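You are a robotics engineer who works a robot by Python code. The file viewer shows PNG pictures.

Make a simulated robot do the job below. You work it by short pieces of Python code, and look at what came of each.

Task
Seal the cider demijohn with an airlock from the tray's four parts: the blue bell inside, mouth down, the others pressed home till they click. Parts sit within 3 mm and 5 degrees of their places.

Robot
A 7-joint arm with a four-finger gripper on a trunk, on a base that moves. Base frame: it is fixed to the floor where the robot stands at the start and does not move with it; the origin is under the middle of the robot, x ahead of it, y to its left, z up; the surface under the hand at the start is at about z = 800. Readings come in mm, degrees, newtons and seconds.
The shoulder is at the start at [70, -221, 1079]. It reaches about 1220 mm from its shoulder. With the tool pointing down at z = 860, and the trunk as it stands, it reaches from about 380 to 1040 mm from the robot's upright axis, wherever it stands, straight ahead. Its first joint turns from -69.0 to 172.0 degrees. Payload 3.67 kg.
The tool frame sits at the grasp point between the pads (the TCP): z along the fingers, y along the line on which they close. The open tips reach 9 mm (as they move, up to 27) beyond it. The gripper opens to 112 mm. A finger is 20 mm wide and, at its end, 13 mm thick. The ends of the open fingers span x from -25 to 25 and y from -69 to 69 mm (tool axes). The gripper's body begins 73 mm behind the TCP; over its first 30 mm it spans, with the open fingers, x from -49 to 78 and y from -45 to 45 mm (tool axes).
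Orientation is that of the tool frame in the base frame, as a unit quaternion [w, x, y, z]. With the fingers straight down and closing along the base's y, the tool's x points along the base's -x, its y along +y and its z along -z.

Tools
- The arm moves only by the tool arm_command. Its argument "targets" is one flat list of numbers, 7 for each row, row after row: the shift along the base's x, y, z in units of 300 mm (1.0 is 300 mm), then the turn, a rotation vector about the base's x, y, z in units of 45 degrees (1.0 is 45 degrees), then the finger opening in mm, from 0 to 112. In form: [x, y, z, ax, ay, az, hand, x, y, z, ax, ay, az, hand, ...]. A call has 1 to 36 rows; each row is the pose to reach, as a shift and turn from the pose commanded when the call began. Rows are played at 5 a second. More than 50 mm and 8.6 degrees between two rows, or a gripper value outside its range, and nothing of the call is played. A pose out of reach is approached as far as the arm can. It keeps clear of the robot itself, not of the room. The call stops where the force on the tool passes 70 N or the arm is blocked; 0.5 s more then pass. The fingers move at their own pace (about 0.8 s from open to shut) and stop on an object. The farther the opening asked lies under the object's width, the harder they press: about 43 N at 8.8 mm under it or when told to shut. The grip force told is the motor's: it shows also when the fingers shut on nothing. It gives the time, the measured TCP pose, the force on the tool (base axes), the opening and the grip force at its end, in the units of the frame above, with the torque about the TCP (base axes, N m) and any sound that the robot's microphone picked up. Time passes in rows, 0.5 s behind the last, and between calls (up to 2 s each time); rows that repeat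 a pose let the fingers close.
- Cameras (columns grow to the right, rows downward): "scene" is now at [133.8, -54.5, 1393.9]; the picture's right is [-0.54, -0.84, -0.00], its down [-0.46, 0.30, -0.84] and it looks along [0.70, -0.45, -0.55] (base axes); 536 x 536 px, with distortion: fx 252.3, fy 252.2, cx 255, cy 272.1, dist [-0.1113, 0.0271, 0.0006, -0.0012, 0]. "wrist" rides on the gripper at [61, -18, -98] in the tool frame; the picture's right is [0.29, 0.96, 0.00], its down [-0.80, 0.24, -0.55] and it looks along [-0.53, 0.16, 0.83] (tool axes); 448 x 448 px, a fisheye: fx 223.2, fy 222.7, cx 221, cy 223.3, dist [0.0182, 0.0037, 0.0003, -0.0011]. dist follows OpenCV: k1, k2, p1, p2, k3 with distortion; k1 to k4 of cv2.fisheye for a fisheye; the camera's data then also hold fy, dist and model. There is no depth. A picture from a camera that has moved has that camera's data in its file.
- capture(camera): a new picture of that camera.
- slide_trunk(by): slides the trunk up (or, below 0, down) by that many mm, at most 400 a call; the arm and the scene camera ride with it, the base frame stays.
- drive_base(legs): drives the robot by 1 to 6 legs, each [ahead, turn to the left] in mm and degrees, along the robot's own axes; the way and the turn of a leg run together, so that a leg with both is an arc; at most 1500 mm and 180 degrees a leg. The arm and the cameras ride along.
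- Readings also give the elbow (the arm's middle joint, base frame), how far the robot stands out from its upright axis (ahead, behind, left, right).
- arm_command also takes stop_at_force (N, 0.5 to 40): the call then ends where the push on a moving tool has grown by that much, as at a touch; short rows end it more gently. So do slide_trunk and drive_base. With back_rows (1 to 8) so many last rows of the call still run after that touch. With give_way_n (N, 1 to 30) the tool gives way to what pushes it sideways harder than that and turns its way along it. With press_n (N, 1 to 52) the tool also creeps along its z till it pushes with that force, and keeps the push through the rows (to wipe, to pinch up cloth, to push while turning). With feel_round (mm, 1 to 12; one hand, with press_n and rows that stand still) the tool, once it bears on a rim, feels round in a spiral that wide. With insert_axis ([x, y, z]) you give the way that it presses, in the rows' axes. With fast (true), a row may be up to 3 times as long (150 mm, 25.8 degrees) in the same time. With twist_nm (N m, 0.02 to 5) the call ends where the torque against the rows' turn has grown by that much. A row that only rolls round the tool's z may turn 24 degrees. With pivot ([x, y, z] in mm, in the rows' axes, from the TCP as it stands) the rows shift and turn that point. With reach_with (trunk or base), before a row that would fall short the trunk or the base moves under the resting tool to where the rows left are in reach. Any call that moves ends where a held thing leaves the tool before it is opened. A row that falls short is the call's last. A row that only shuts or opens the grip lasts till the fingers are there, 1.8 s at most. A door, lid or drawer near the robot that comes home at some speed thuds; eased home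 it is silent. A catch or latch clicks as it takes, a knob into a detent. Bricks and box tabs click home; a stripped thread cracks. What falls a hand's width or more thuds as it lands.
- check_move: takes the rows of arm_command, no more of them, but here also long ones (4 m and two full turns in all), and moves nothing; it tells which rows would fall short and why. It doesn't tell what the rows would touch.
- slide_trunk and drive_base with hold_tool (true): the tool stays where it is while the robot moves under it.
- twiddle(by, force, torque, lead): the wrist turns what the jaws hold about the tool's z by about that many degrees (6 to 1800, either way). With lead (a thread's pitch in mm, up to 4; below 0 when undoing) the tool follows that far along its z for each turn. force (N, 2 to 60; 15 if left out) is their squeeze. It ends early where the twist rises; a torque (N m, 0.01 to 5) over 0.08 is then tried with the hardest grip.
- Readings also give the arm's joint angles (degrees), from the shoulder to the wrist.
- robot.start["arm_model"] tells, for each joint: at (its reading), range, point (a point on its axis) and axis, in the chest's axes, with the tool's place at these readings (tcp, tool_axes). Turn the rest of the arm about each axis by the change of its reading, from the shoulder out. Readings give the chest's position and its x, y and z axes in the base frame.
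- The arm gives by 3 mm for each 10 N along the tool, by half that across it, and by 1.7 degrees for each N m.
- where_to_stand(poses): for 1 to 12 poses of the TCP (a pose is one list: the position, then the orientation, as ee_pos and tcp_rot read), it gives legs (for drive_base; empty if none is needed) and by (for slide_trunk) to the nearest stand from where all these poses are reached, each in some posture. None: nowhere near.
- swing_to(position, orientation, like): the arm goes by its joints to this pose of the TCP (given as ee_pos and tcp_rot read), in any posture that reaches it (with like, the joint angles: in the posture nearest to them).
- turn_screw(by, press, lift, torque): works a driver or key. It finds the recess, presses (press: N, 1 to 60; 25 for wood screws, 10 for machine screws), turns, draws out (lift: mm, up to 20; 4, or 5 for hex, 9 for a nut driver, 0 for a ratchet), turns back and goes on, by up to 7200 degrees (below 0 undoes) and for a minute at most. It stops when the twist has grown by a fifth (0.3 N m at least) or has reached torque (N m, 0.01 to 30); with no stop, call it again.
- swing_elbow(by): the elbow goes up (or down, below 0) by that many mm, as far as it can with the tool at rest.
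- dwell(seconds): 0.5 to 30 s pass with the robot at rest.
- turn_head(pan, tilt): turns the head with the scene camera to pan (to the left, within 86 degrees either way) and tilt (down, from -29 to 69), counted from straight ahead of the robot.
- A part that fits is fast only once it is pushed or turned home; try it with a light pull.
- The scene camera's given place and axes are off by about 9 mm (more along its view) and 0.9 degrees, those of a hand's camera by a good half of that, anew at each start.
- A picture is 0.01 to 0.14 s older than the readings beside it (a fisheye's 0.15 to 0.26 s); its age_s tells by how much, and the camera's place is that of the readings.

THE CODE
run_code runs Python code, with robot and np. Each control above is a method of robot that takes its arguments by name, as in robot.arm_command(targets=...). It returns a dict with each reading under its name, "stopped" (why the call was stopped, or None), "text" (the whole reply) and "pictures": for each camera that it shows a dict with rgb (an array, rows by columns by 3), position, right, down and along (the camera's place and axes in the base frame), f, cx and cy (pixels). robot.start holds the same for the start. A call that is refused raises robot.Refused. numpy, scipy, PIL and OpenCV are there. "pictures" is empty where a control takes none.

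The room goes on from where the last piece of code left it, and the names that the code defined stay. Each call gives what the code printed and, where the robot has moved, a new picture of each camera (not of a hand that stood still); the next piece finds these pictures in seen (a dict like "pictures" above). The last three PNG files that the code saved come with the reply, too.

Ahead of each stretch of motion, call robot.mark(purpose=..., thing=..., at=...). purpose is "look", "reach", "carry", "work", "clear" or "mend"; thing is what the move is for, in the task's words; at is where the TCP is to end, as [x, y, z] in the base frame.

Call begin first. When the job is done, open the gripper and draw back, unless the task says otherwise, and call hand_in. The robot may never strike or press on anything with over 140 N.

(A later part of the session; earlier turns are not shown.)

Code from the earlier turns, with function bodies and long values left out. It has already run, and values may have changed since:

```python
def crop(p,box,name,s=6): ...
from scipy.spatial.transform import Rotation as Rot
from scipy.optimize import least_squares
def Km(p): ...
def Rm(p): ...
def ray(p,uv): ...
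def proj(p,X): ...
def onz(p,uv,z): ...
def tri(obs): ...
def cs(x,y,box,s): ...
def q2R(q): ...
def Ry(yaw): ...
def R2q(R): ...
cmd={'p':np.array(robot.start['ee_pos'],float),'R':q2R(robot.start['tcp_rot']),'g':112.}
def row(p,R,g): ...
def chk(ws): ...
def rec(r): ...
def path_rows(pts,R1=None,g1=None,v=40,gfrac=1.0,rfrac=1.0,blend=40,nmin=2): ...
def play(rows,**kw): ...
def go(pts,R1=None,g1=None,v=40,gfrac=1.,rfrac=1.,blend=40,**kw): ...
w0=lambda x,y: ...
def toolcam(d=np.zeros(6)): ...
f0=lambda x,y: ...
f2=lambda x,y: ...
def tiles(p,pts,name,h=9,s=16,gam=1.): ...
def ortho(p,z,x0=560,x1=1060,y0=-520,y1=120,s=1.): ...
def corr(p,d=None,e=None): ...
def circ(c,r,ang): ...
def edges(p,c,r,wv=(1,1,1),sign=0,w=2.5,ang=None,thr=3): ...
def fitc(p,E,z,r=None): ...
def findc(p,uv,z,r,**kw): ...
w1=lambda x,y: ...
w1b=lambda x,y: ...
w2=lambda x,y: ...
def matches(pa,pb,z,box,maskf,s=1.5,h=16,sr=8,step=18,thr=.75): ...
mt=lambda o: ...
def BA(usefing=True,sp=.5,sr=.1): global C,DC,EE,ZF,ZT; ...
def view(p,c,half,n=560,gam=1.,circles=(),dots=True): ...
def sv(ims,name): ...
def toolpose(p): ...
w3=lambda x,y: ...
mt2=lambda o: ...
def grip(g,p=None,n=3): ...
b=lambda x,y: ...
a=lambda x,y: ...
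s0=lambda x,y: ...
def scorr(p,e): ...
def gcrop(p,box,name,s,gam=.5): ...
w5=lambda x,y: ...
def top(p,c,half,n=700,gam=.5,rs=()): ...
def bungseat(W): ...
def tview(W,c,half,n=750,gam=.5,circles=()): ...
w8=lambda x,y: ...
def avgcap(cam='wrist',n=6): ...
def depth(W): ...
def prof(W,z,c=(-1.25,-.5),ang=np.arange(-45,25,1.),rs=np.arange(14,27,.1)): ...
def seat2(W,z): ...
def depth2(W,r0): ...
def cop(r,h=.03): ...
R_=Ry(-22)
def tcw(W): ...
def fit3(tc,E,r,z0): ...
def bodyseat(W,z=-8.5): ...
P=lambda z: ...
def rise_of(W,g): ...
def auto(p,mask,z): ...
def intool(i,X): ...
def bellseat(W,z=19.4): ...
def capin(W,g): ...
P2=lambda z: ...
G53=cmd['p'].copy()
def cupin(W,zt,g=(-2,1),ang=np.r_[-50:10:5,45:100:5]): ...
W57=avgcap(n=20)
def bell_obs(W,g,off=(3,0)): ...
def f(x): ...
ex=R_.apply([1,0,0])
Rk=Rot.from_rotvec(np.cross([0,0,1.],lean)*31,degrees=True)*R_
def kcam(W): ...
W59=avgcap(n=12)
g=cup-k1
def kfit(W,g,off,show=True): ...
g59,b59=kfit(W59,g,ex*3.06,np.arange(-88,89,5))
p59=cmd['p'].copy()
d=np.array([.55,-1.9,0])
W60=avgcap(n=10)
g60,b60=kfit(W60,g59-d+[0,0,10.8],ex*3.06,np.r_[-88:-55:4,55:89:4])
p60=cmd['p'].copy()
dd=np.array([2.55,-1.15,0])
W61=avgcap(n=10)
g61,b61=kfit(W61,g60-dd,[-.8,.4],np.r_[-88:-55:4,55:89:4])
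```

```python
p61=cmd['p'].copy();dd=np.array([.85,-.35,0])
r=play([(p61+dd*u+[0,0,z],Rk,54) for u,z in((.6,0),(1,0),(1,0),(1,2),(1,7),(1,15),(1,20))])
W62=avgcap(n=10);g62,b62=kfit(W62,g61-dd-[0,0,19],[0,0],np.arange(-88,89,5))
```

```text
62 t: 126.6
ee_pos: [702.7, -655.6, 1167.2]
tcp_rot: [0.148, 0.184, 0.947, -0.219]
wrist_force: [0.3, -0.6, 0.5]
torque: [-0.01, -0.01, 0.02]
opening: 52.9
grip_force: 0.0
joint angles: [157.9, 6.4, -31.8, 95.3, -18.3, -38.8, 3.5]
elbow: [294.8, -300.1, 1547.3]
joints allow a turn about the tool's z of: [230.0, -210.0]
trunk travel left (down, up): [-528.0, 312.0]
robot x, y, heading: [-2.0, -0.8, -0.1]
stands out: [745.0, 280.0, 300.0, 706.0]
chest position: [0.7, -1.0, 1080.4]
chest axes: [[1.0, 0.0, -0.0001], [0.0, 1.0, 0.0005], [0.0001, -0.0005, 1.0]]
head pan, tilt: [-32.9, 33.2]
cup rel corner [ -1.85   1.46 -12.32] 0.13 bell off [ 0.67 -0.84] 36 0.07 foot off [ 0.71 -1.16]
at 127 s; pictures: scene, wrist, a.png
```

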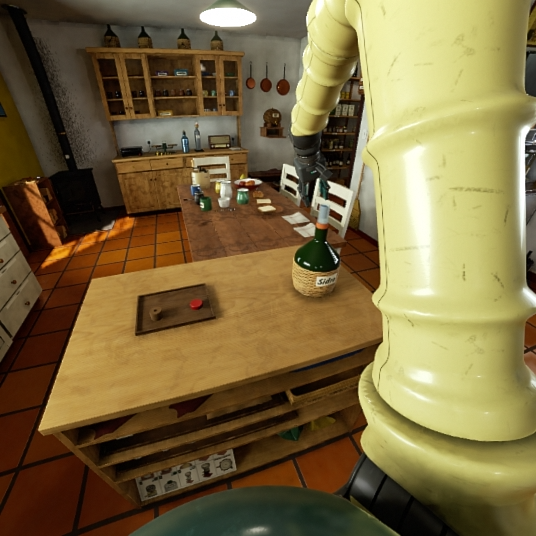

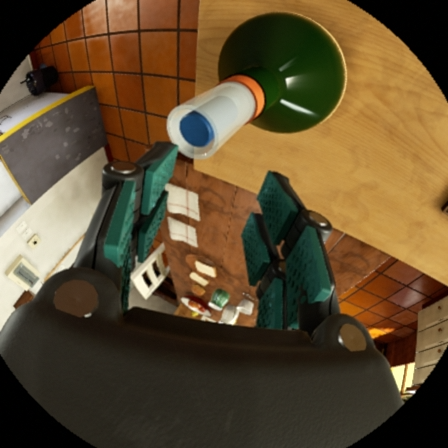

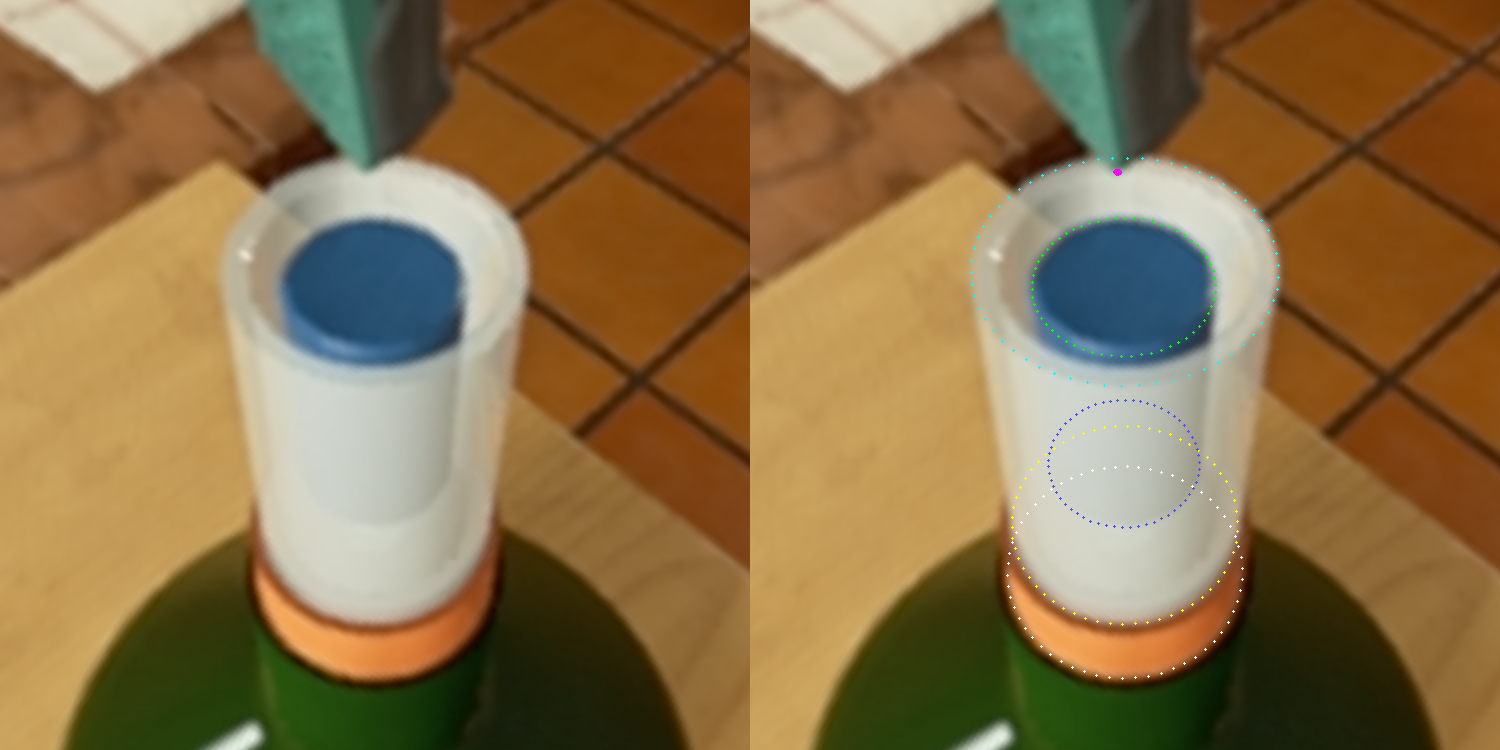

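```python
capP=G53+R_.apply([77.9,9.8,47.0]);print(capP)
H=np.r_[capP[:2],862.]
robot.mark(purpose='reach',thing='red cap',at=[float(capP[0]),float(capP[1]),834])
r=go([cmd['p']+[18,85,14],H+[-3,-15,75],H],R_,66,v=44,rfrac=.7,blend=[55,60])
W63=avgcap();tc=tcw(W63)
def capseat(W,z,g=(0,0)):
    tc=tcw(W)
    E=findc(tc,proj(tc,[g[0],g[1],z]),z,21.8,wv=(1,-1,0),sign=-1,w=4,ang=np.arange(85,255,5) if z>30 else np.arange(125,235,4));c=fit3(tc,E,21.85,z);print('top',c,fitc(tc,E,z,21.85)[0][:2])
    E=edges(tc,(c[0],c[1],z+12),21.85,wv=(1,-1,0),sign=-1,w=4,ang=np.arange(-60,45,5));print('bottom',fitc(tc,E,z+12,21.85))
    return c
c=capseat(W63,45.5)
sv([tview(W63,(0,0,50),36,gam=.7),tview(W63,(0,0,50),36,gam=.7,circles=[(c,21.85),(c+[0,0,12],21.85)])],'a.png')
```

```text
[ 804.12 -242.61  816.5 ]
63 t: 130.0
ee_pos: [804.1, -242.5, 861.5]
tcp_rot: [0.001, 0.193, 0.981, 0.0]
wrist_force: [-0.3, 0.3, -0.2]
torque: [-0.02, 0.03, -0.03]
opening: 64.9
grip_force: 0.2
joint angles: [135.1, -1.0, -3.3, 94.5, 4.7, -40.7, 17.2]
elbow: [462.3, -212.1, 1422.2]
joints allow a turn about the tool's z of: [100.0, -240.0]
trunk travel left (down, up): [-528.0, 312.0]
robot x, y, heading: [-2.0, -0.8, -0.1]
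stands out: [862.0, 280.0, 300.0, 300.0]
chest position: [1.0, -0.7, 1080.5]
chest axes: [[1.0, 0.0, -0.0004], [0.0, 1.0, 0.0002], [0.0004, -0.0002, 1.0]]
head pan, tilt: [-32.9, 33.2]
  circ [ 2.16 -0.31 45.5 ] 21.76 34 0.15
top [ 1.94 -0.26 46.06] [ 2.27 -0.34]
bottom (array([ 1.83, -0.52, 21.06]), np.float64(0.08481781927960413))
at 130 s; pictures: scene, wrist, a.png
```

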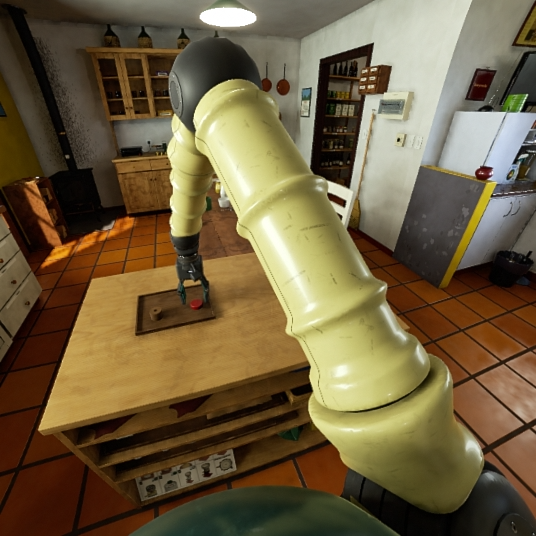

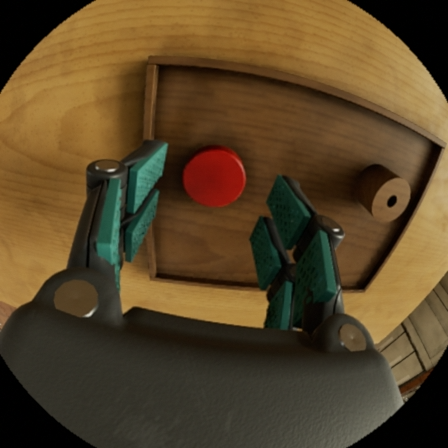

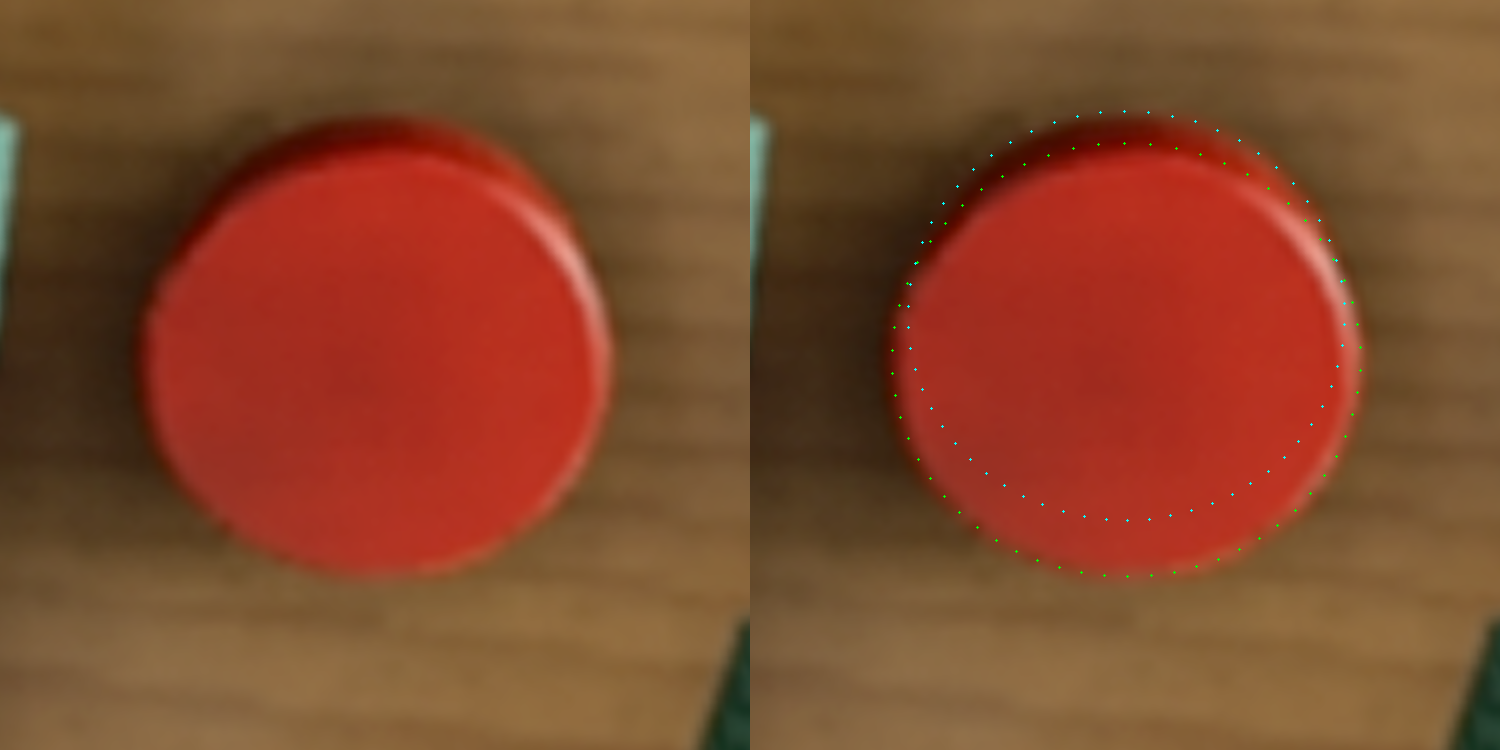

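```python
crop(W63,(120,45,260,295),'a.png',4)
for z in (44,48,52): print(z,onz(tc,(158,65),z),onz(tc,(153,135),z),onz(tc,(157,275),z))
sv([top(tc,(0,0,49),100,n=800,gam=.7,rs=(22,))],'b.png')
```

```text
44 [ 66.84 -52.63  44.  ] [ 22.51 -46.26  44.  ] [-103.94  -26.94   44.  ]
48 [ 67.05 -53.78  48.  ] [ 21.45 -47.22  48.  ] [-108.59  -27.35   48.  ]
52 [ 67.25 -54.93  52.  ] [ 20.4  -48.19  52.  ] [-113.24  -27.77   52.  ]
at 130 s; pictures: a.png, b.png
```

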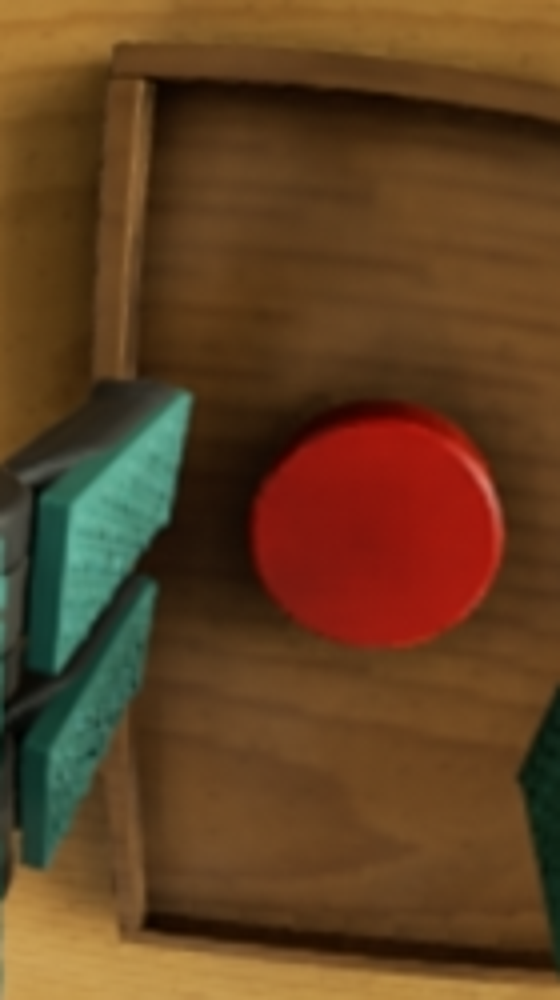

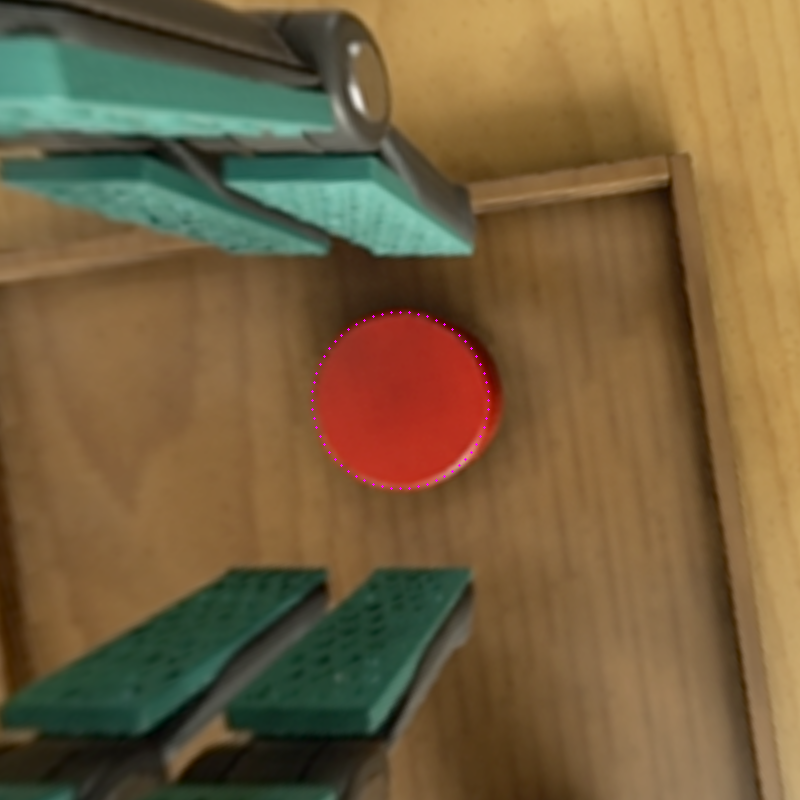

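```python
G=cmd['p']+R_.apply([2.3,-.35,28.3]);print(G);Rc=Ry(-15)
robot.mark(purpose='reach',thing='red cap',at=[float(x) for x in G])
r=go([G+[0,0,18],G],Rc,52,v=9,gfrac=.35,rfrac=.55,blend=6,stop_at_force=6)
W64=avgcap();c=capseat(W64,17.7,(-.3,0))
sv([tview(W64,(0,0,22),36,gam=.7),tview(W64,(0,0,22),36,gam=.7,circles=[((-.3,0,17.7),21.85),((-.3,0,29),21.85)])],'a.png')
```

```text
[ 801.86 -242.08  833.7 ]
64 t: 131.7
ee_pos: [799.6, -242.3, 832.8]
tcp_rot: [0.0, 0.132, 0.991, 0.002]
wrist_force: [0.8, -1.1, 0.5]
torque: [0.01, -0.01, 0.03]
opening: 52.5
grip_force: 0.0
joint angles: [133.1, 0.4, -1.9, 94.9, 2.1, -38.3, 12.0]
elbow: [472.8, -225.2, 1411.3]
joints allow a turn about the tool's z of: [110.0, -230.0]
trunk travel left (down, up): [-528.0, 312.0]
robot x, y, heading: [-2.0, -0.8, -0.1]
stands out: [858.0, 280.0, 300.0, 300.0]
chest position: [0.8, -0.8, 1080.4]
chest axes: [[1.0, 0.0, -0.0002], [0.0, 1.0, 0.0003], [0.0002, -0.0003, 1.0]]
head pan, tilt: [-32.9, 33.2]
  circ [-2.08 -0.26 17.7 ] 21.24 28 0.2
top [-3.5   0.03 20.52] [-1.36 -0.29]
bottom (array([-1.42,  0.52, 16.95]), np.float64(1.5159060666820605))
at 132 s; pictures: scene, wrist, a.png
```

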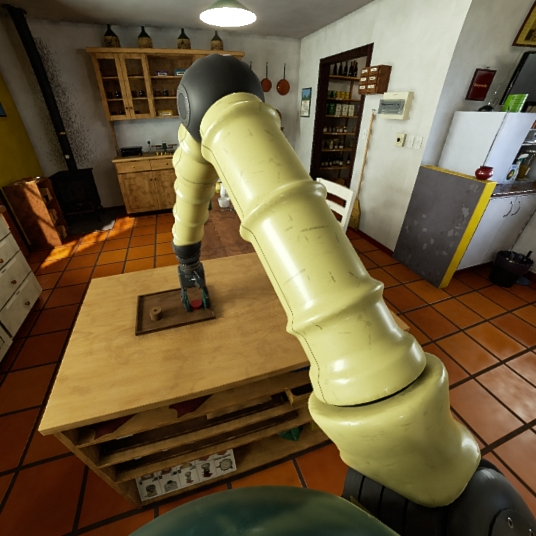

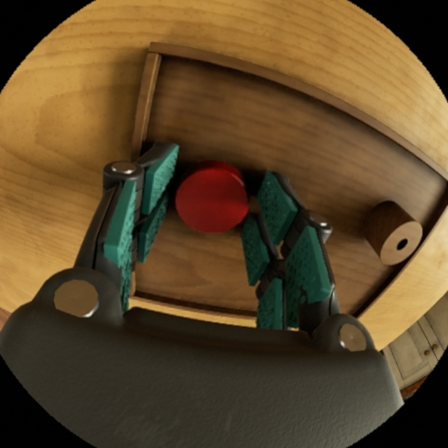

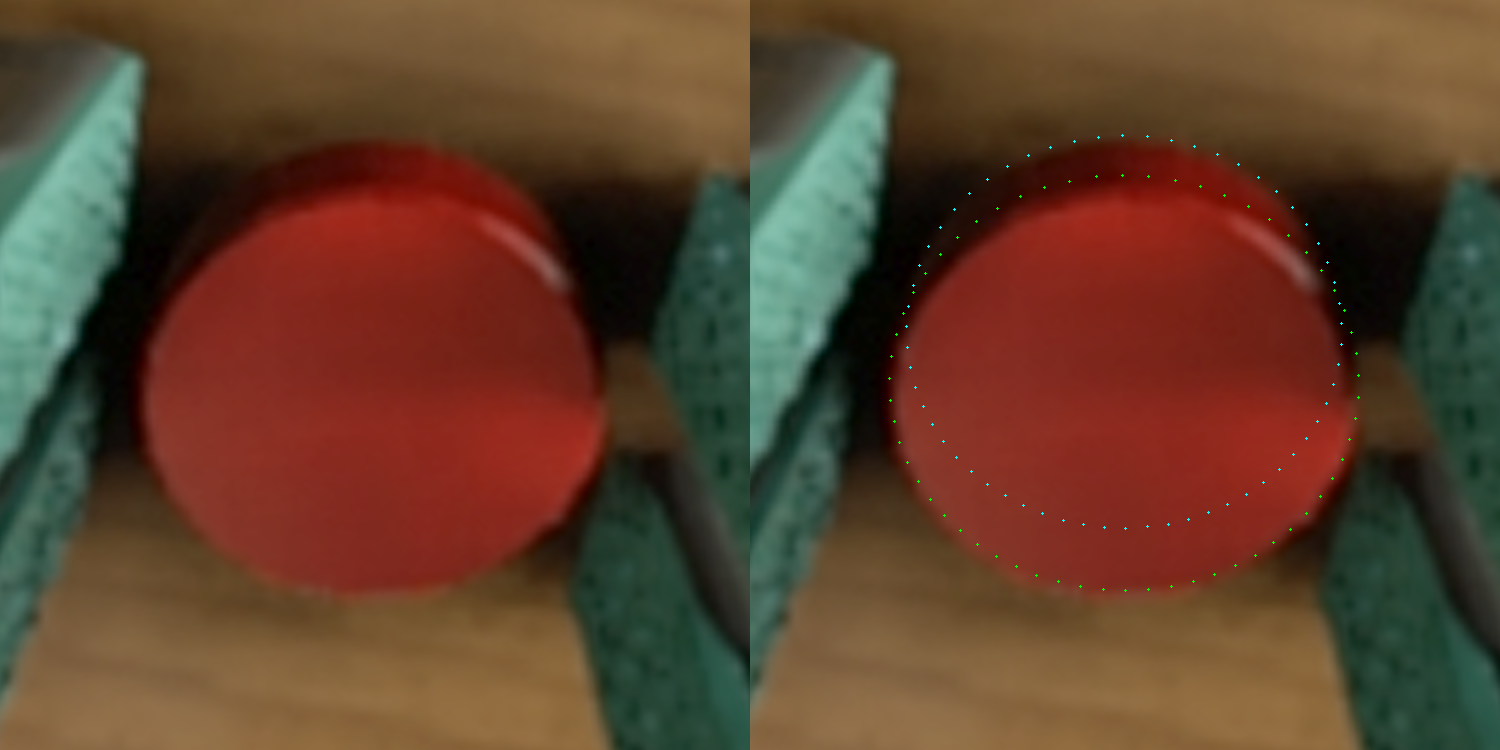

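```python
G=cmd['p']+Rc.apply([-.7,-.2,0])
robot.mark(purpose='reach',thing='red cap',at=[float(x) for x in G])
r=play([(G,Rc,g) for g in (48,42,28,28,28)])
W65=avgcap()
assert 38<r['opening']<46
B3=np.array([673.0,-680.6,0]);P3=lambda z:B3+[0,0,z]
robot.mark(purpose='carry',thing='red cap',at=[673,-680.6,1151])
rows=path_rows([G+[0,0,80],[712,-560,1200],P3(1200),P3(1174)],v=42,blend=[55,100,22])
r=play(rows+[rows[-1]])
W66=avgcap(n=10);S66=avgcap('scene');c=capseat(W66,17.7,(-.5,0));rs=rise_of(W66,92);zt=-8.9+rs-39.45;print(zt)
tc=tcw(W66)
def feet(W,zt,g=(-.5,0)):
    tc=tcw(W)
    E=edges(tc,(g[0],g[1],zt+60.5),18.1,wv=(0,0,1),sign=-1,w=3,ang=np.arange(-70,50,4));a_=fitc(tc,E,zt+60.5,18.1)
    E=edges(tc,(g[0],g[1],zt+76.5),20.1,wv=(1,0,0),sign=-1,w=3,ang=np.arange(-70,50,4));b_=fitc(tc,E,zt+76.5,20.25)
    print('cup foot',a_[0][:2],'bung foot',b_[0][:2])
feet(W66,zt);print('ref W57, rim at (-1.1,-.35):');feet(W57,27.6)
sv([tview(W66,(0,0,35),40,gam=.7),tview(W66,(0,0,35),40,gam=.7,circles=[((-.5,0,17.7),21.85),((-.5,0,29),21.85),((-.5,0,zt),18.1),((-.5,0,zt+60.5),18.1)])],'a.png')
gcrop(S66,(295,160,355,240),'b.png',11,.8)
```

```text
65 t: 133.5
ee_pos: [801.0, -242.9, 833.6]
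tcp_rot: [0.0, 0.132, 0.991, 0.002]
wrist_force: [-0.5, 0.0, 0.3]
mean force: [-0.08, 0.12, 0.04]
torque: [-0.02, -0.02, 0.01]
opening: 42.0
grip_force: 43.0
joint angles: [133.1, 0.5, -1.9, 94.7, 2.0, -38.4, 11.9]
elbow: [475.9, -230.2, 1408.1]
joints allow a turn about the tool's z of: [110.0, -230.0]
trunk travel left (down, up): [-528.0, 312.0]
robot x, y, heading: [-2.0, -0.8, -0.1]
stands out: [859.0, 280.0, 300.0, 300.0]
chest position: [0.8, -0.7, 1080.4]
chest axes: [[1.0, 0.0, -0.0002], [0.0, 1.0, 0.0003], [0.0002, -0.0003, 1.0]]
head pan, tilt: [-32.9, 33.2]
66 t: 138.2
ee_pos: [673.5, -679.3, 1174.5]
tcp_rot: [-0.002, 0.132, 0.991, 0.0]
wrist_force: [0.4, -0.1, -0.1]
torque: [0.01, 0.01, 0.01]
opening: 42.0
grip_force: 42.7
joint angles: [159.7, 24.7, -24.1, 78.6, -13.1, -72.7, -12.7]
elbow: [261.9, -452.1, 1506.5]
joints allow a turn about the tool's z of: [230.0, -190.0]
trunk travel left (down, up): [-528.0, 312.0]
robot x, y, heading: [-2.0, -0.8, -0.1]
stands out: [735.0, 280.0, 300.0, 740.0]
chest position: [0.8, -1.2, 1079.9]
chest axes: [[1.0, -0.0001, -0.0002], [0.0001, 1.0, 0.0007], [0.0002, -0.0007, 1.0]]
head pan, tilt: [-32.9, 33.2]
  circ [-1.7   0.15 17.7 ] 21.8 7 0.73
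top [ 81.17 -15.06 -96.54] [-1.63  0.14]
Traceback (most recent call last):
  File "code82", line 10, in capseat
    E=edges(tc,(c[0],c[1],z+12),21.85,wv=(1,-1,0),sign=-1,w=4,ang=np.arange(-60,45,5));print('bottom',fitc(tc,E,z+12,21.85))
                                                                                                      ~~~~^^^^^^^^^^^^^^^^^
  File "code12", line 26, in fitc
    P=onz(p,E,z)[:,:2]
      ~~~^^^^^^^
  File "code2", line 23, in onz
    d=ray(p,uv); return p['position']+d*((z-p['position'][2])/d[...,2])[...,None]
  File "code2", line 13, in ray
    n=n.reshape(-1,2); d=np.c_[n,np.ones(len(n))]@Rm(p).T
      ^^^^^^^^^
AttributeError: 'NoneType' object has no attribute 'reshape'
at 138 s; pictures: scene, wrist
```

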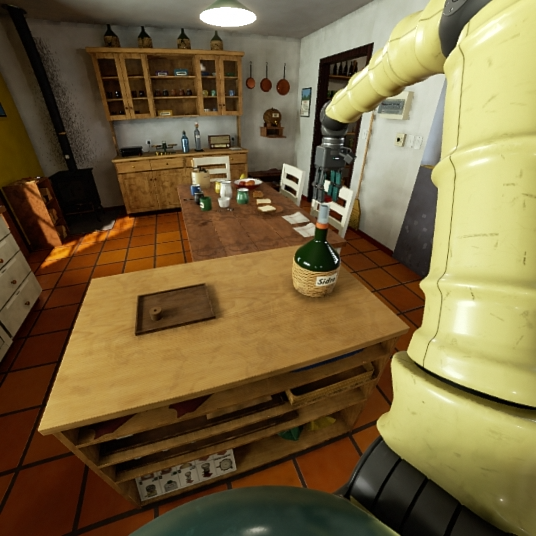

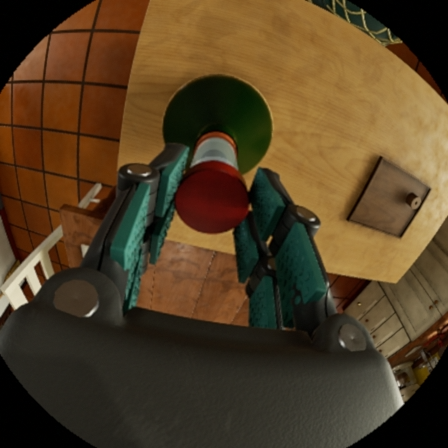

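```python
def capseat(W,z=17.7):
    tc=tcw(W)
    E=edges(tc,(-.7,0,z),21.85,wv=(0,1,0),sign=1,w=3,ang=np.arange(120,235,4));a_=fitc(tc,E,z,21.7)
    E=edges(tc,(-.7,0,z+11.3),21.85,wv=(0,1,0),sign=1,w=3,ang=np.arange(-55,50,4));b_=fitc(tc,E,z+11.3,21.7)
    print('cap top',a_,'bottom',b_)
capseat(W66);rs=rise_of(W66,92);zt=-8.9+rs-39.45;print(zt)
def feet(W,zt,g=(-.5,0)):
    tc=tcw(W)
    E=edges(tc,(g[0],g[1],zt+60.5),18.1,wv=(0,0,1),sign=-1,w=3,ang=np.arange(-70,50,4));a_=fitc(tc,E,zt+60.5,18.1)
    E=edges(tc,(g[0],g[1],zt+76.5),20.1,wv=(1,0,0),sign=-1,w=3,ang=np.arange(-70,50,4));b_=fitc(tc,E,zt+76.5,20.25)
    print('cup foot',a_[0][:2],'bung foot',b_[0][:2])
feet(W66,zt);print('ref W57, rim at (-1.1,-.35):');feet(W57,27.6)
sv([tview(W66,(0,0,35),40,gam=.7),tview(W66,(0,0,35),40,gam=.7,circles=[((-.5,0,17.7),21.85),((-.5,0,29),21.85),((-.5,0,zt),18.1),((-.5,0,zt+60.5),18.1)])],'a.png')
gcrop(S66,(295,160,355,240),'b.png',11,.8)
for W in (W57,W65,W66): print(toolpose(W)[0],np.degrees(toolpose(W)[1].apply([0,0,1])[:2]))
```

```text
cap top (array([-1.99,  0.08, 21.81]), np.float64(0.11447049204556249)) bottom (array([-0.88, -0.  , 20.96]), np.float64(0.17888250294319427))
  circ [  1.82  -0.89 242.  ] 82.98 53 0.58
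rise [ 1.87 -0.9  91.62]
43.27167938621069
cup foot [ 1.18 -0.53] bung foot [ 1.46 -0.6 ]
ref W57, rim at (-1.1,-.35):
cup foot [-1.35 -0.48] bung foot [-1.13 -0.57]
[ 670.1  -679.94 1158.67] [-0.1   0.17]
[ 800.97 -244.    834.78] [0.07 0.15]
[ 674.05 -681.37 1175.07] [-0.12  0.05]
at 138 s; pictures: a.png, b.png
```

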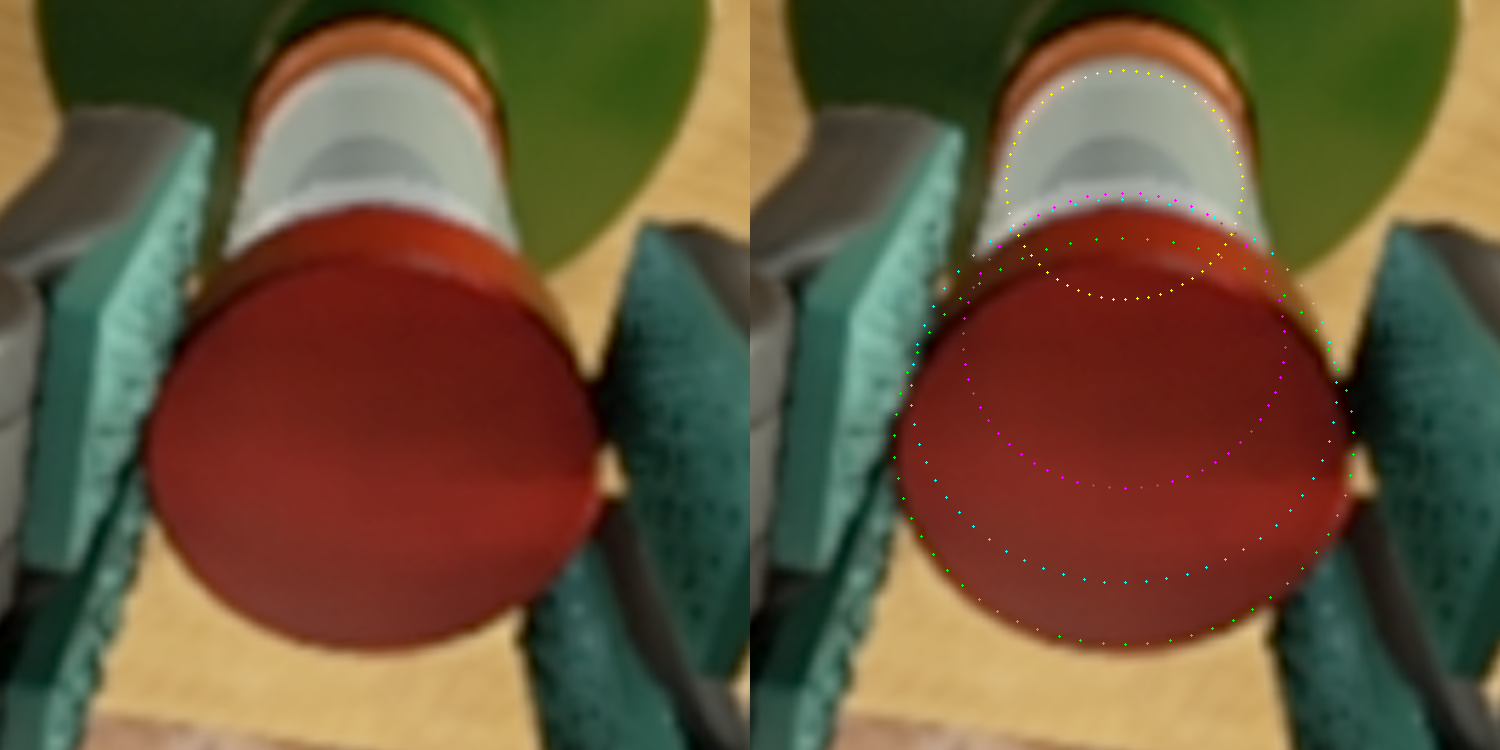

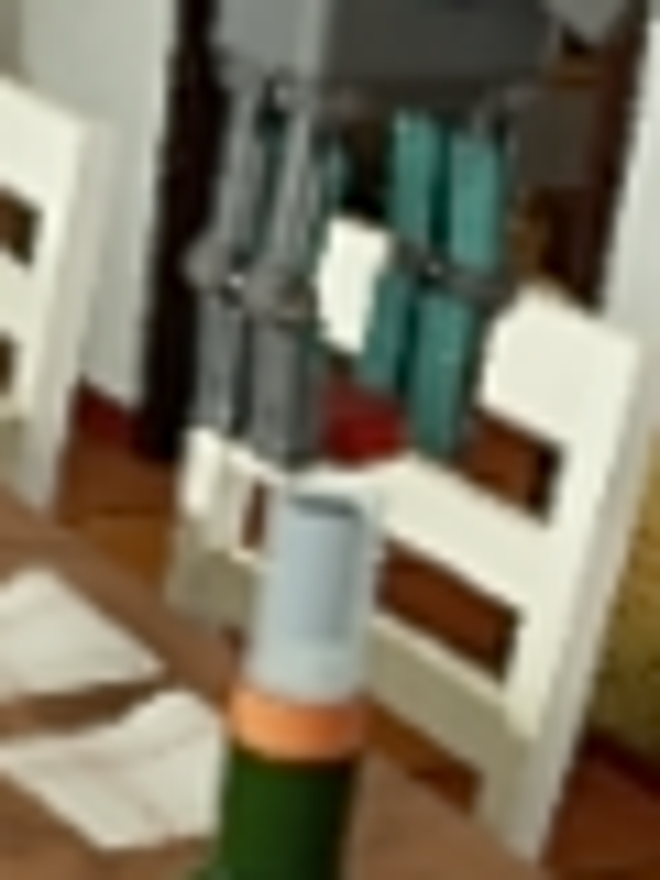

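```python
B3=B3+Rc.apply([1.9,-.45,0]);B3[2]=0
robot.mark(purpose='carry',thing='red cap',at=[float(B3[0]),float(B3[1]),1150])
r=play([(P3(z),Rc,28) for z in (1171.5,1167,1163.5,1162,1162)])
W67=avgcap(n=10);capseat(W67);rs=rise_of(W67,80);zt=-8.9+rs-39.45;print(zt);feet(W67,zt)
```

```text
67 t: 139.4
ee_pos: [670.9, -679.3, 1161.3]
tcp_rot: [-0.002, 0.132, 0.991, 0.0]
wrist_force: [0.7, -0.1, 0.1]
torque: [0.03, -0.01, 0.01]
opening: 42.0
grip_force: 43.0
joint angles: [159.7, 24.9, -24.4, 79.9, -13.3, -71.3, -12.7]
elbow: [259.0, -455.5, 1504.4]
joints allow a turn about the tool's z of: [230.0, -190.0]
trunk travel left (down, up): [-528.0, 312.0]
robot x, y, heading: [-2.0, -0.8, -0.1]
stands out: [732.0, 280.0, 300.0, 741.0]
chest position: [1.0, -1.1, 1079.9]
chest axes: [[1.0, 0.0, -0.0004], [0.0, 1.0, 0.0007], [0.0004, -0.0007, 1.0]]
head pan, tilt: [-32.9, 33.2]
cap top (array([-1.99,  0.04, 21.84]), np.float64(0.11703487921669792)) bottom (array([-0.92, -0.1 , 21.01]), np.float64(0.19209489026676724))
  circ [ -0.74  -0.04 230.  ] 82.62 53 0.56
rise [-0.94 -0.   81.06]
32.70566108910545
cup foot [-1.82  0.44] bung foot [-1.56  0.38]
at 139 s; pictures: scene, wrist
```

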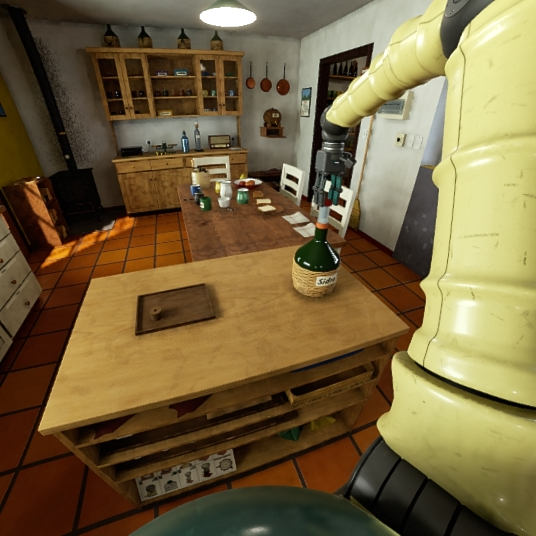

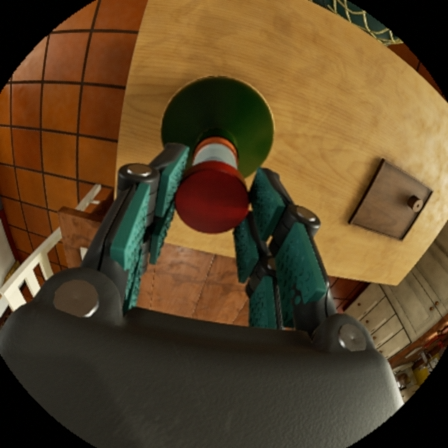

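```python
B3=B3+Rc.apply([-.2,.3,0]);B3[2]=0
robot.mark(purpose='work',thing='red cap',at=[float(B3[0]),float(B3[1]),1149])
r=play([(P3(z),Rc,28) for z in (1160.5,1159,1157.5,1156,1154,1152,1150,1148,1146,1144,1142.5)],stop_at_force=10);cop(r,.02)
W68=avgcap(n=10);capseat(W68);rs=rise_of(W68,r['ee_pos'][2]-1081.5);zt=-8.9+rs-39.45;print(zt);feet(W68,zt)
```

```text
cmd reset to measured
68 t: 141.8
ee_pos: [670.7, -680.5, 1152.5]
tcp_rot: [-0.001, 0.132, 0.991, 0.001]
wrist_force: [0.8, 1.1, 3.8]
torque: [0.01, -0.06, -0.02]
opening: 42.0
grip_force: 42.6
joint angles: [159.4, 25.2, -24.4, 80.5, -13.3, -70.3, -12.6]
elbow: [263.0, -459.8, 1501.6]
joints allow a turn about the tool's z of: [230.0, -190.0]
trunk travel left (down, up): [-528.0, 312.0]
robot x, y, heading: [-2.0, -0.8, -0.1]
stands out: [732.0, 280.0, 300.0, 741.0]
chest position: [0.6, -0.9, 1080.3]
chest axes: [[1.0, 0.0, 0.0], [0.0, 1.0, 0.0004], [0.0, -0.0004, 1.0]]
head pan, tilt: [-32.9, 33.2]
stopped in row 10: the force on the tool changed by as much as was asked; the commanded pose now lies on the row's line, as far along as the tool got
cop 10.5 -2.9 tilt [-0.1   0.13]
cap top (array([-1.99,  0.08, 21.83]), np.float64(0.11383254758006929)) bottom (array([-0.88, -0.06, 21.12]), np.float64(0.11480777347178821))
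  circ [ -0.64  -0.25 221.  ] 83.09 53 0.43
rise [-0.5  -0.28 70.25]
21.900332111921948
cup foot [-1.16  0.4 ] bung foot [-0.98  0.33]
at 142 s; pictures: scene, wrist
```

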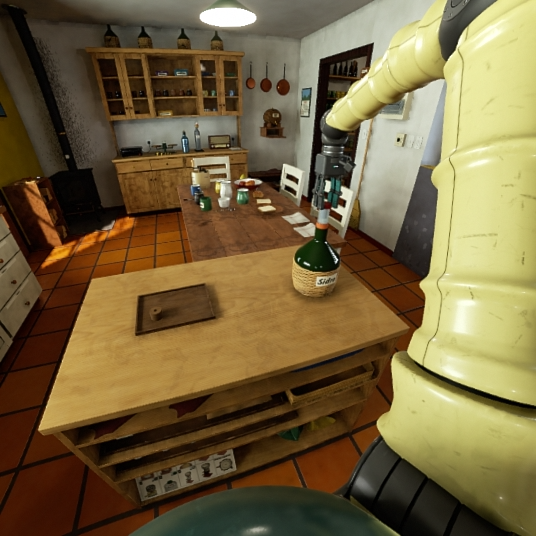

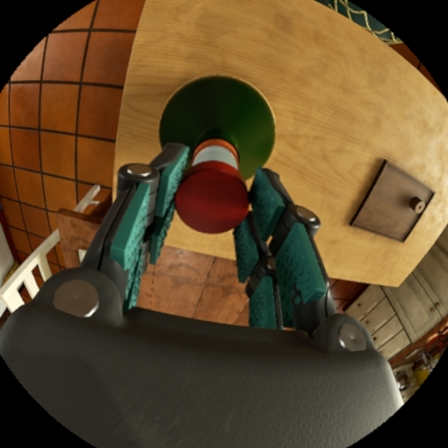

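```python
cmd['p']=P3(1151.5);p0=cmd['p'].copy();rows=[]
robot.mark(purpose='work',thing='red cap',at=[float(B3[0]),float(B3[1]),1151])
for u in (.4,.8,1,1,1,1):
    Rt=Rot.from_rotvec(np.array([.2,.15,0])*u,degrees=True)
    rows.append((p0+np.array([.3,-.3,0])*u+[0,0,-20]+Rt.apply([0,0,20]),Rt*Rc,28))
r=play(rows,press_n=20);cop(r,.02)
W69=avgcap(n=10);capseat(W69);rs=rise_of(W69,70);zt=-8.9+rs-39.45;print(zt);feet(W69,zt)
```

```text
cmd reset to measured
69 t: 143.2
ee_pos: [670.3, -679.3, 1151.4]
tcp_rot: [0.003, 0.133, 0.991, 0.001]
wrist_force: [4.7, -0.5, 18.2]
mean force: [4.0, -0.69, 18.8]
torque: [0.02, -0.1, 0.01]
opening: 42.0
grip_force: 43.0
joint angles: [159.5, 25.3, -24.4, 80.8, -13.3, -69.7, -12.6]
elbow: [262.5, -455.8, 1501.6]
joints allow a turn about the tool's z of: [230.0, -190.0]
trunk travel left (down, up): [-528.0, 312.0]
robot x, y, heading: [-2.0, -0.8, -0.1]
stands out: [731.0, 280.0, 300.0, 740.0]
chest position: [-0.8, 1.0, 1081.0]
chest axes: [[1.0, 0.0001, 0.0006], [-0.0001, 1.0, -0.0006], [-0.0006, 0.0006, 1.0]]
head pan, tilt: [-32.9, 33.2]
heard: snap
cop 1.0 1.8 tilt [0.36 0.07]
cap top (array([-1.98,  0.04, 21.81]), np.float64(0.11038807229524941)) bottom (array([-0.91, -0.05, 20.41]), np.float64(0.19092053991316696))
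  circ [  0.67  -0.62 220.  ] 83.14 53 0.57
rise [ 0.84 -0.66 69.05]
20.700522566540393
cup foot [-0.76 -0.18] bung foot [-0.58 -0.3 ]
at 143 s; pictures: scene, wrist
```

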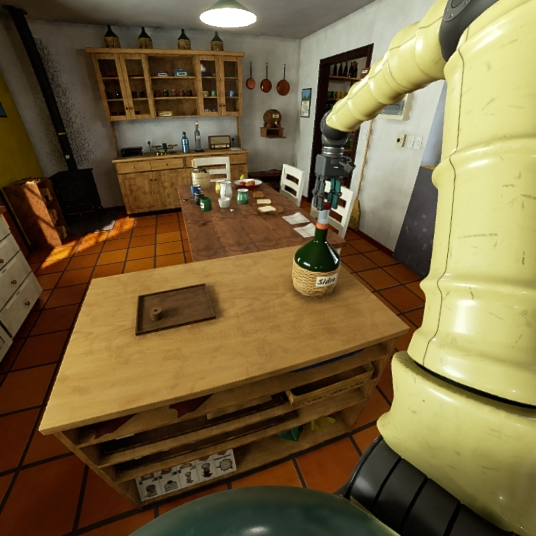

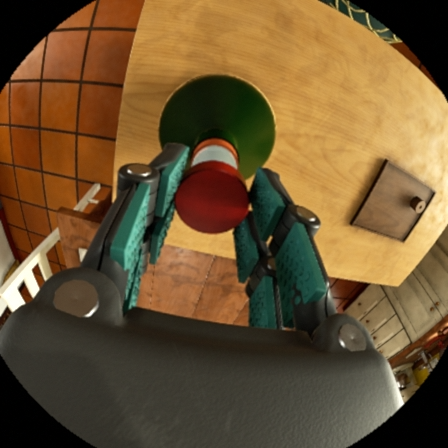

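```python
cmd['p']=rows[-1][0].copy();cmd['p'][2]=1142;p0=cmd['p'].copy();R0=cmd['R'];rows=[]
robot.mark(purpose='work',thing='red cap',at=[float(B3[0]),float(B3[1]),1152])
for u in (.3,.6,.8,.92,1,1,1,1):
    Rt=Rot.from_rotvec(-np.array([.2,.05,0])*u,degrees=True)
    rows.append((p0+np.array([.4,.2,11.3])*u+[0,0,-20]+Rt.apply([0,0,20]),Rt*R0,28))
r=play(rows)
W70=avgcap(n=10);capseat(W70);rs=rise_of(W70,70)
```

```text
70 t: 144.9
ee_pos: [671.3, -680.1, 1151.2]
tcp_rot: [-0.001, 0.132, 0.991, 0.003]
wrist_force: [1.4, 0.4, -1.1]
mean force: [1.57, 0.67, -1.0]
torque: [0.02, -0.12, 0.02]
opening: 42.0
grip_force: 42.5
joint angles: [159.4, 25.2, -24.4, 80.5, -13.2, -70.3, -12.7]
elbow: [263.8, -456.5, 1503.8]
joints allow a turn about the tool's z of: [230.0, -190.0]
trunk travel left (down, up): [-528.0, 312.0]
robot x, y, heading: [-2.0, -0.8, -0.1]
stands out: [733.0, 280.0, 300.0, 742.0]
chest position: [0.2, -0.5, 1080.0]
chest axes: [[1.0, 0.0, -0.0004], [0.0, 1.0, 0.0007], [0.0004, -0.0007, 1.0]]
head pan, tilt: [-32.9, 33.2]
cap top (array([-2.01,  0.09, 22.37]), np.float64(0.2647436719501727)) bottom (array([-0.9 , -0.05, 20.92]), np.float64(0.1349597386733069))
  circ [ -0.03  -1.24 220.  ] 82.95 53 0.56
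rise [ 0.   -1.24 69.77]
at 145 s; pictures: scene, wrist
```

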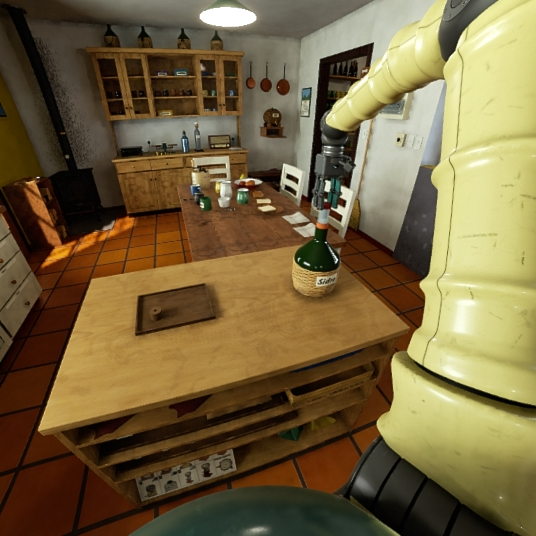

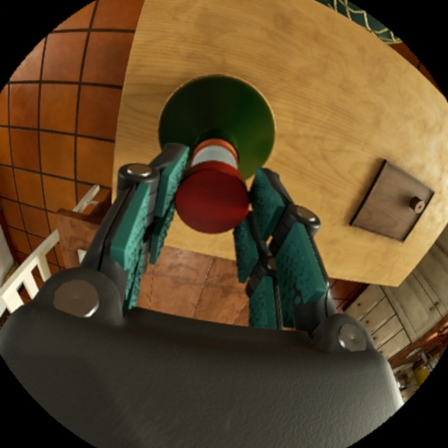

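```python
p0=cmd['p'].copy();R0=cmd['R']
r=play([(p0+np.array([.25,.1,1.5])*u,R0,28) for u in(.6,1,1,1,1,1)])
W71=avgcap(n=10);capseat(W71);rs=rise_of(W71,70)
```

```text
71 t: 146.2
ee_pos: [670.7, -681.4, 1154.2]
tcp_rot: [-0.002, 0.133, 0.991, 0.002]
wrist_force: [0.6, 0.4, -0.3]
mean force: [0.59, 0.96, -1.48]
torque: [0.02, -0.04, -0.03]
opening: 42.0
grip_force: 42.7
joint angles: [159.4, 25.1, -24.4, 80.3, -13.2, -70.7, -12.7]
elbow: [265.1, -456.6, 1504.3]
joints allow a turn about the tool's z of: [230.0, -190.0]
trunk travel left (down, up): [-528.0, 312.0]
robot x, y, heading: [-2.0, -0.8, -0.1]
stands out: [733.0, 280.0, 300.0, 742.0]
chest position: [0.1, -0.5, 1080.0]
chest axes: [[1.0, -0.0001, -0.0003], [0.0001, 1.0, 0.0007], [0.0003, -0.0007, 1.0]]
head pan, tilt: [-32.9, 33.2]
heard: pop
cap top (array([-2.  ,  0.07, 21.84]), np.float64(0.11692147898324746)) bottom (array([-0.87, -0.07, 20.97]), np.float64(0.1304329477637684))
  circ [ -0.65  -0.34 220.  ] 82.35 53 0.45
rise [-1.05 -0.26 72.07]
at 146 s; pictures: scene, wrist
```

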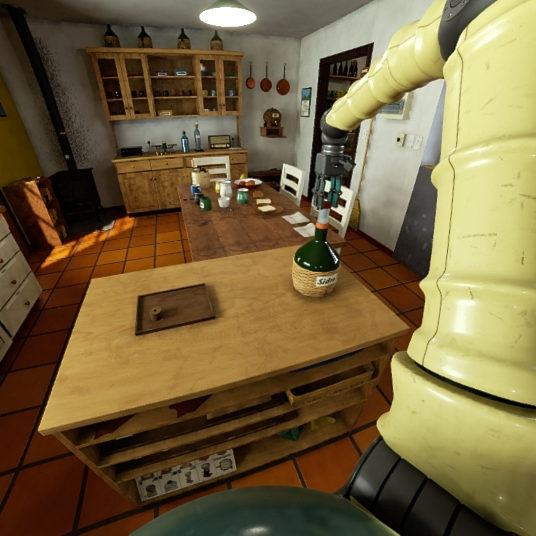

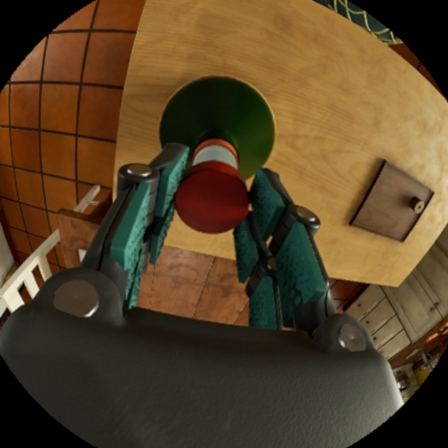

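```python
for W,rs_ in ((W68,70.25),(W69,69.05),(W70,69.77),(W71,72.07)):
    feet(W,-8.9+rs_-39.45)
sv([tview(W,(8,0,80),30,n=560,gam=.8) for W in (W68,W70,W71)],'a.png')
```

```text
cup foot [-1.16  0.4 ] bung foot [-0.98  0.33]
cup foot [-0.76 -0.18] bung foot [-0.58 -0.3 ]
cup foot [-0.98 -0.15] bung foot [-0.78 -0.29]
cup foot [-1.38  0.31] bung foot [-1.25  0.31]
at 146 s; pictures: a.png
```

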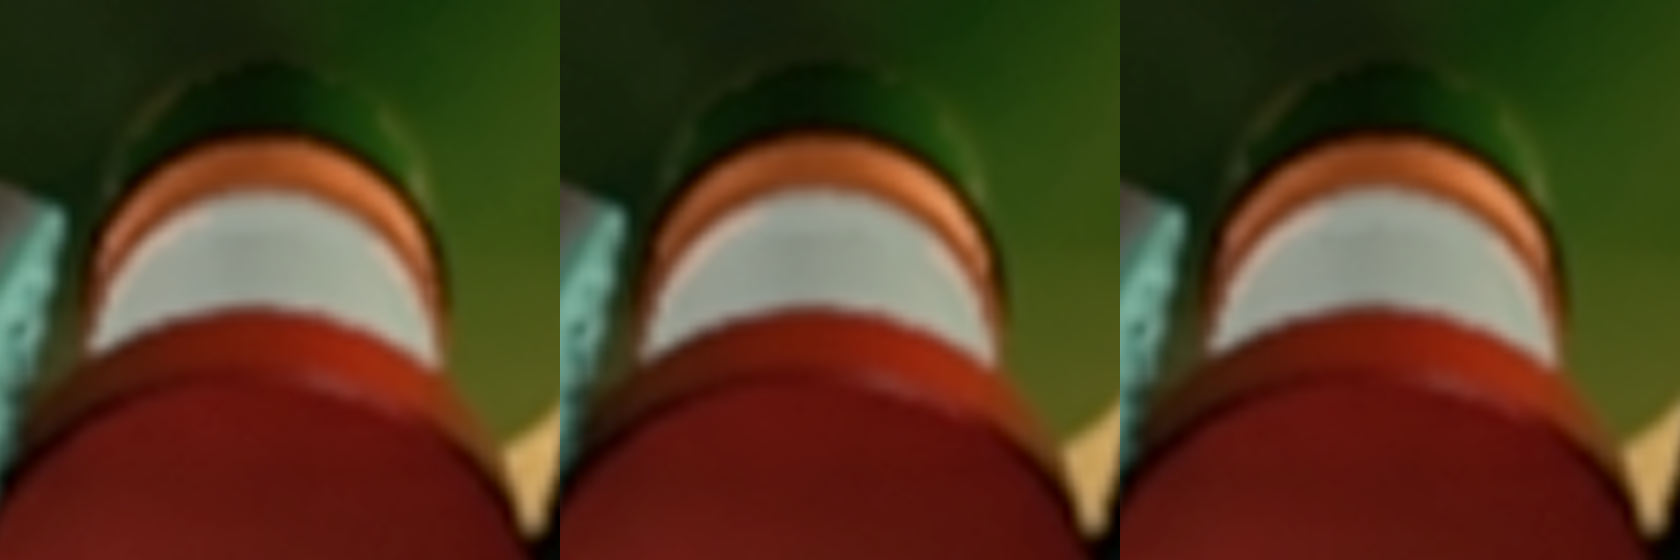

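```python
B4=cmd['p']+[.15,.2,0];z0=B4[2];B4[2]=0;P4=lambda z:B4+[0,0,z];print(B4,z0)
robot.mark(purpose='mend',thing='red cap',at=[float(B4[0]),float(B4[1]),1165])
r=play([(P4(z0+z),R0,28) for z in (2,5.5,9,11,11)])
W72=avgcap(n=10);S72=avgcap('scene');capseat(W72);rs=rise_of(W72,83);zt=-8.9+rs-39.45;print(zt);feet(W72,zt)
gcrop(S72,(295,160,355,240),'b.png',11,.8)
sv([tview(W,(8,0,80),34,n=560,gam=1) for W in (W66,W67,W72)],'a.png')
```

```text
[ 672.45 -680.1     0.  ] 1154.7998705377363
72 t: 147.3
ee_pos: [670.3, -679.6, 1164.7]
tcp_rot: [-0.002, 0.133, 0.991, 0.002]
wrist_force: [-0.6, -0.3, 0.0]
torque: [0.0, 0.01, 0.0]
opening: 42.0
grip_force: 43.2
joint angles: [159.6, 24.9, -24.4, 79.5, -13.1, -71.9, -12.8]
elbow: [262.4, -451.4, 1507.3]
joints allow a turn about the tool's z of: [230.0, -190.0]
trunk travel left (down, up): [-528.0, 312.0]
robot x, y, heading: [-2.0, -0.8, -0.1]
stands out: [733.0, 280.0, 300.0, 741.0]
chest position: [0.2, -0.5, 1080.0]
chest axes: [[1.0, 0.0, -0.0004], [0.0, 1.0, 0.0007], [0.0004, -0.0007, 1.0]]
head pan, tilt: [-32.9, 33.2]
cap top (array([-2.  ,  0.07, 21.82]), np.float64(0.11187182746136447)) bottom (array([-0.91, -0.09, 21.22]), np.float64(0.13336719676174322))
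  circ [ -1.06  -0.29 233.  ] 82.94 53 0.59
rise [-1.03 -0.29 82.8 ]
34.44713975374761
cup foot [-1.79  0.43] bung foot [-1.59  0.38]
at 147 s; pictures: scene, wrist, b.png, a.png
```

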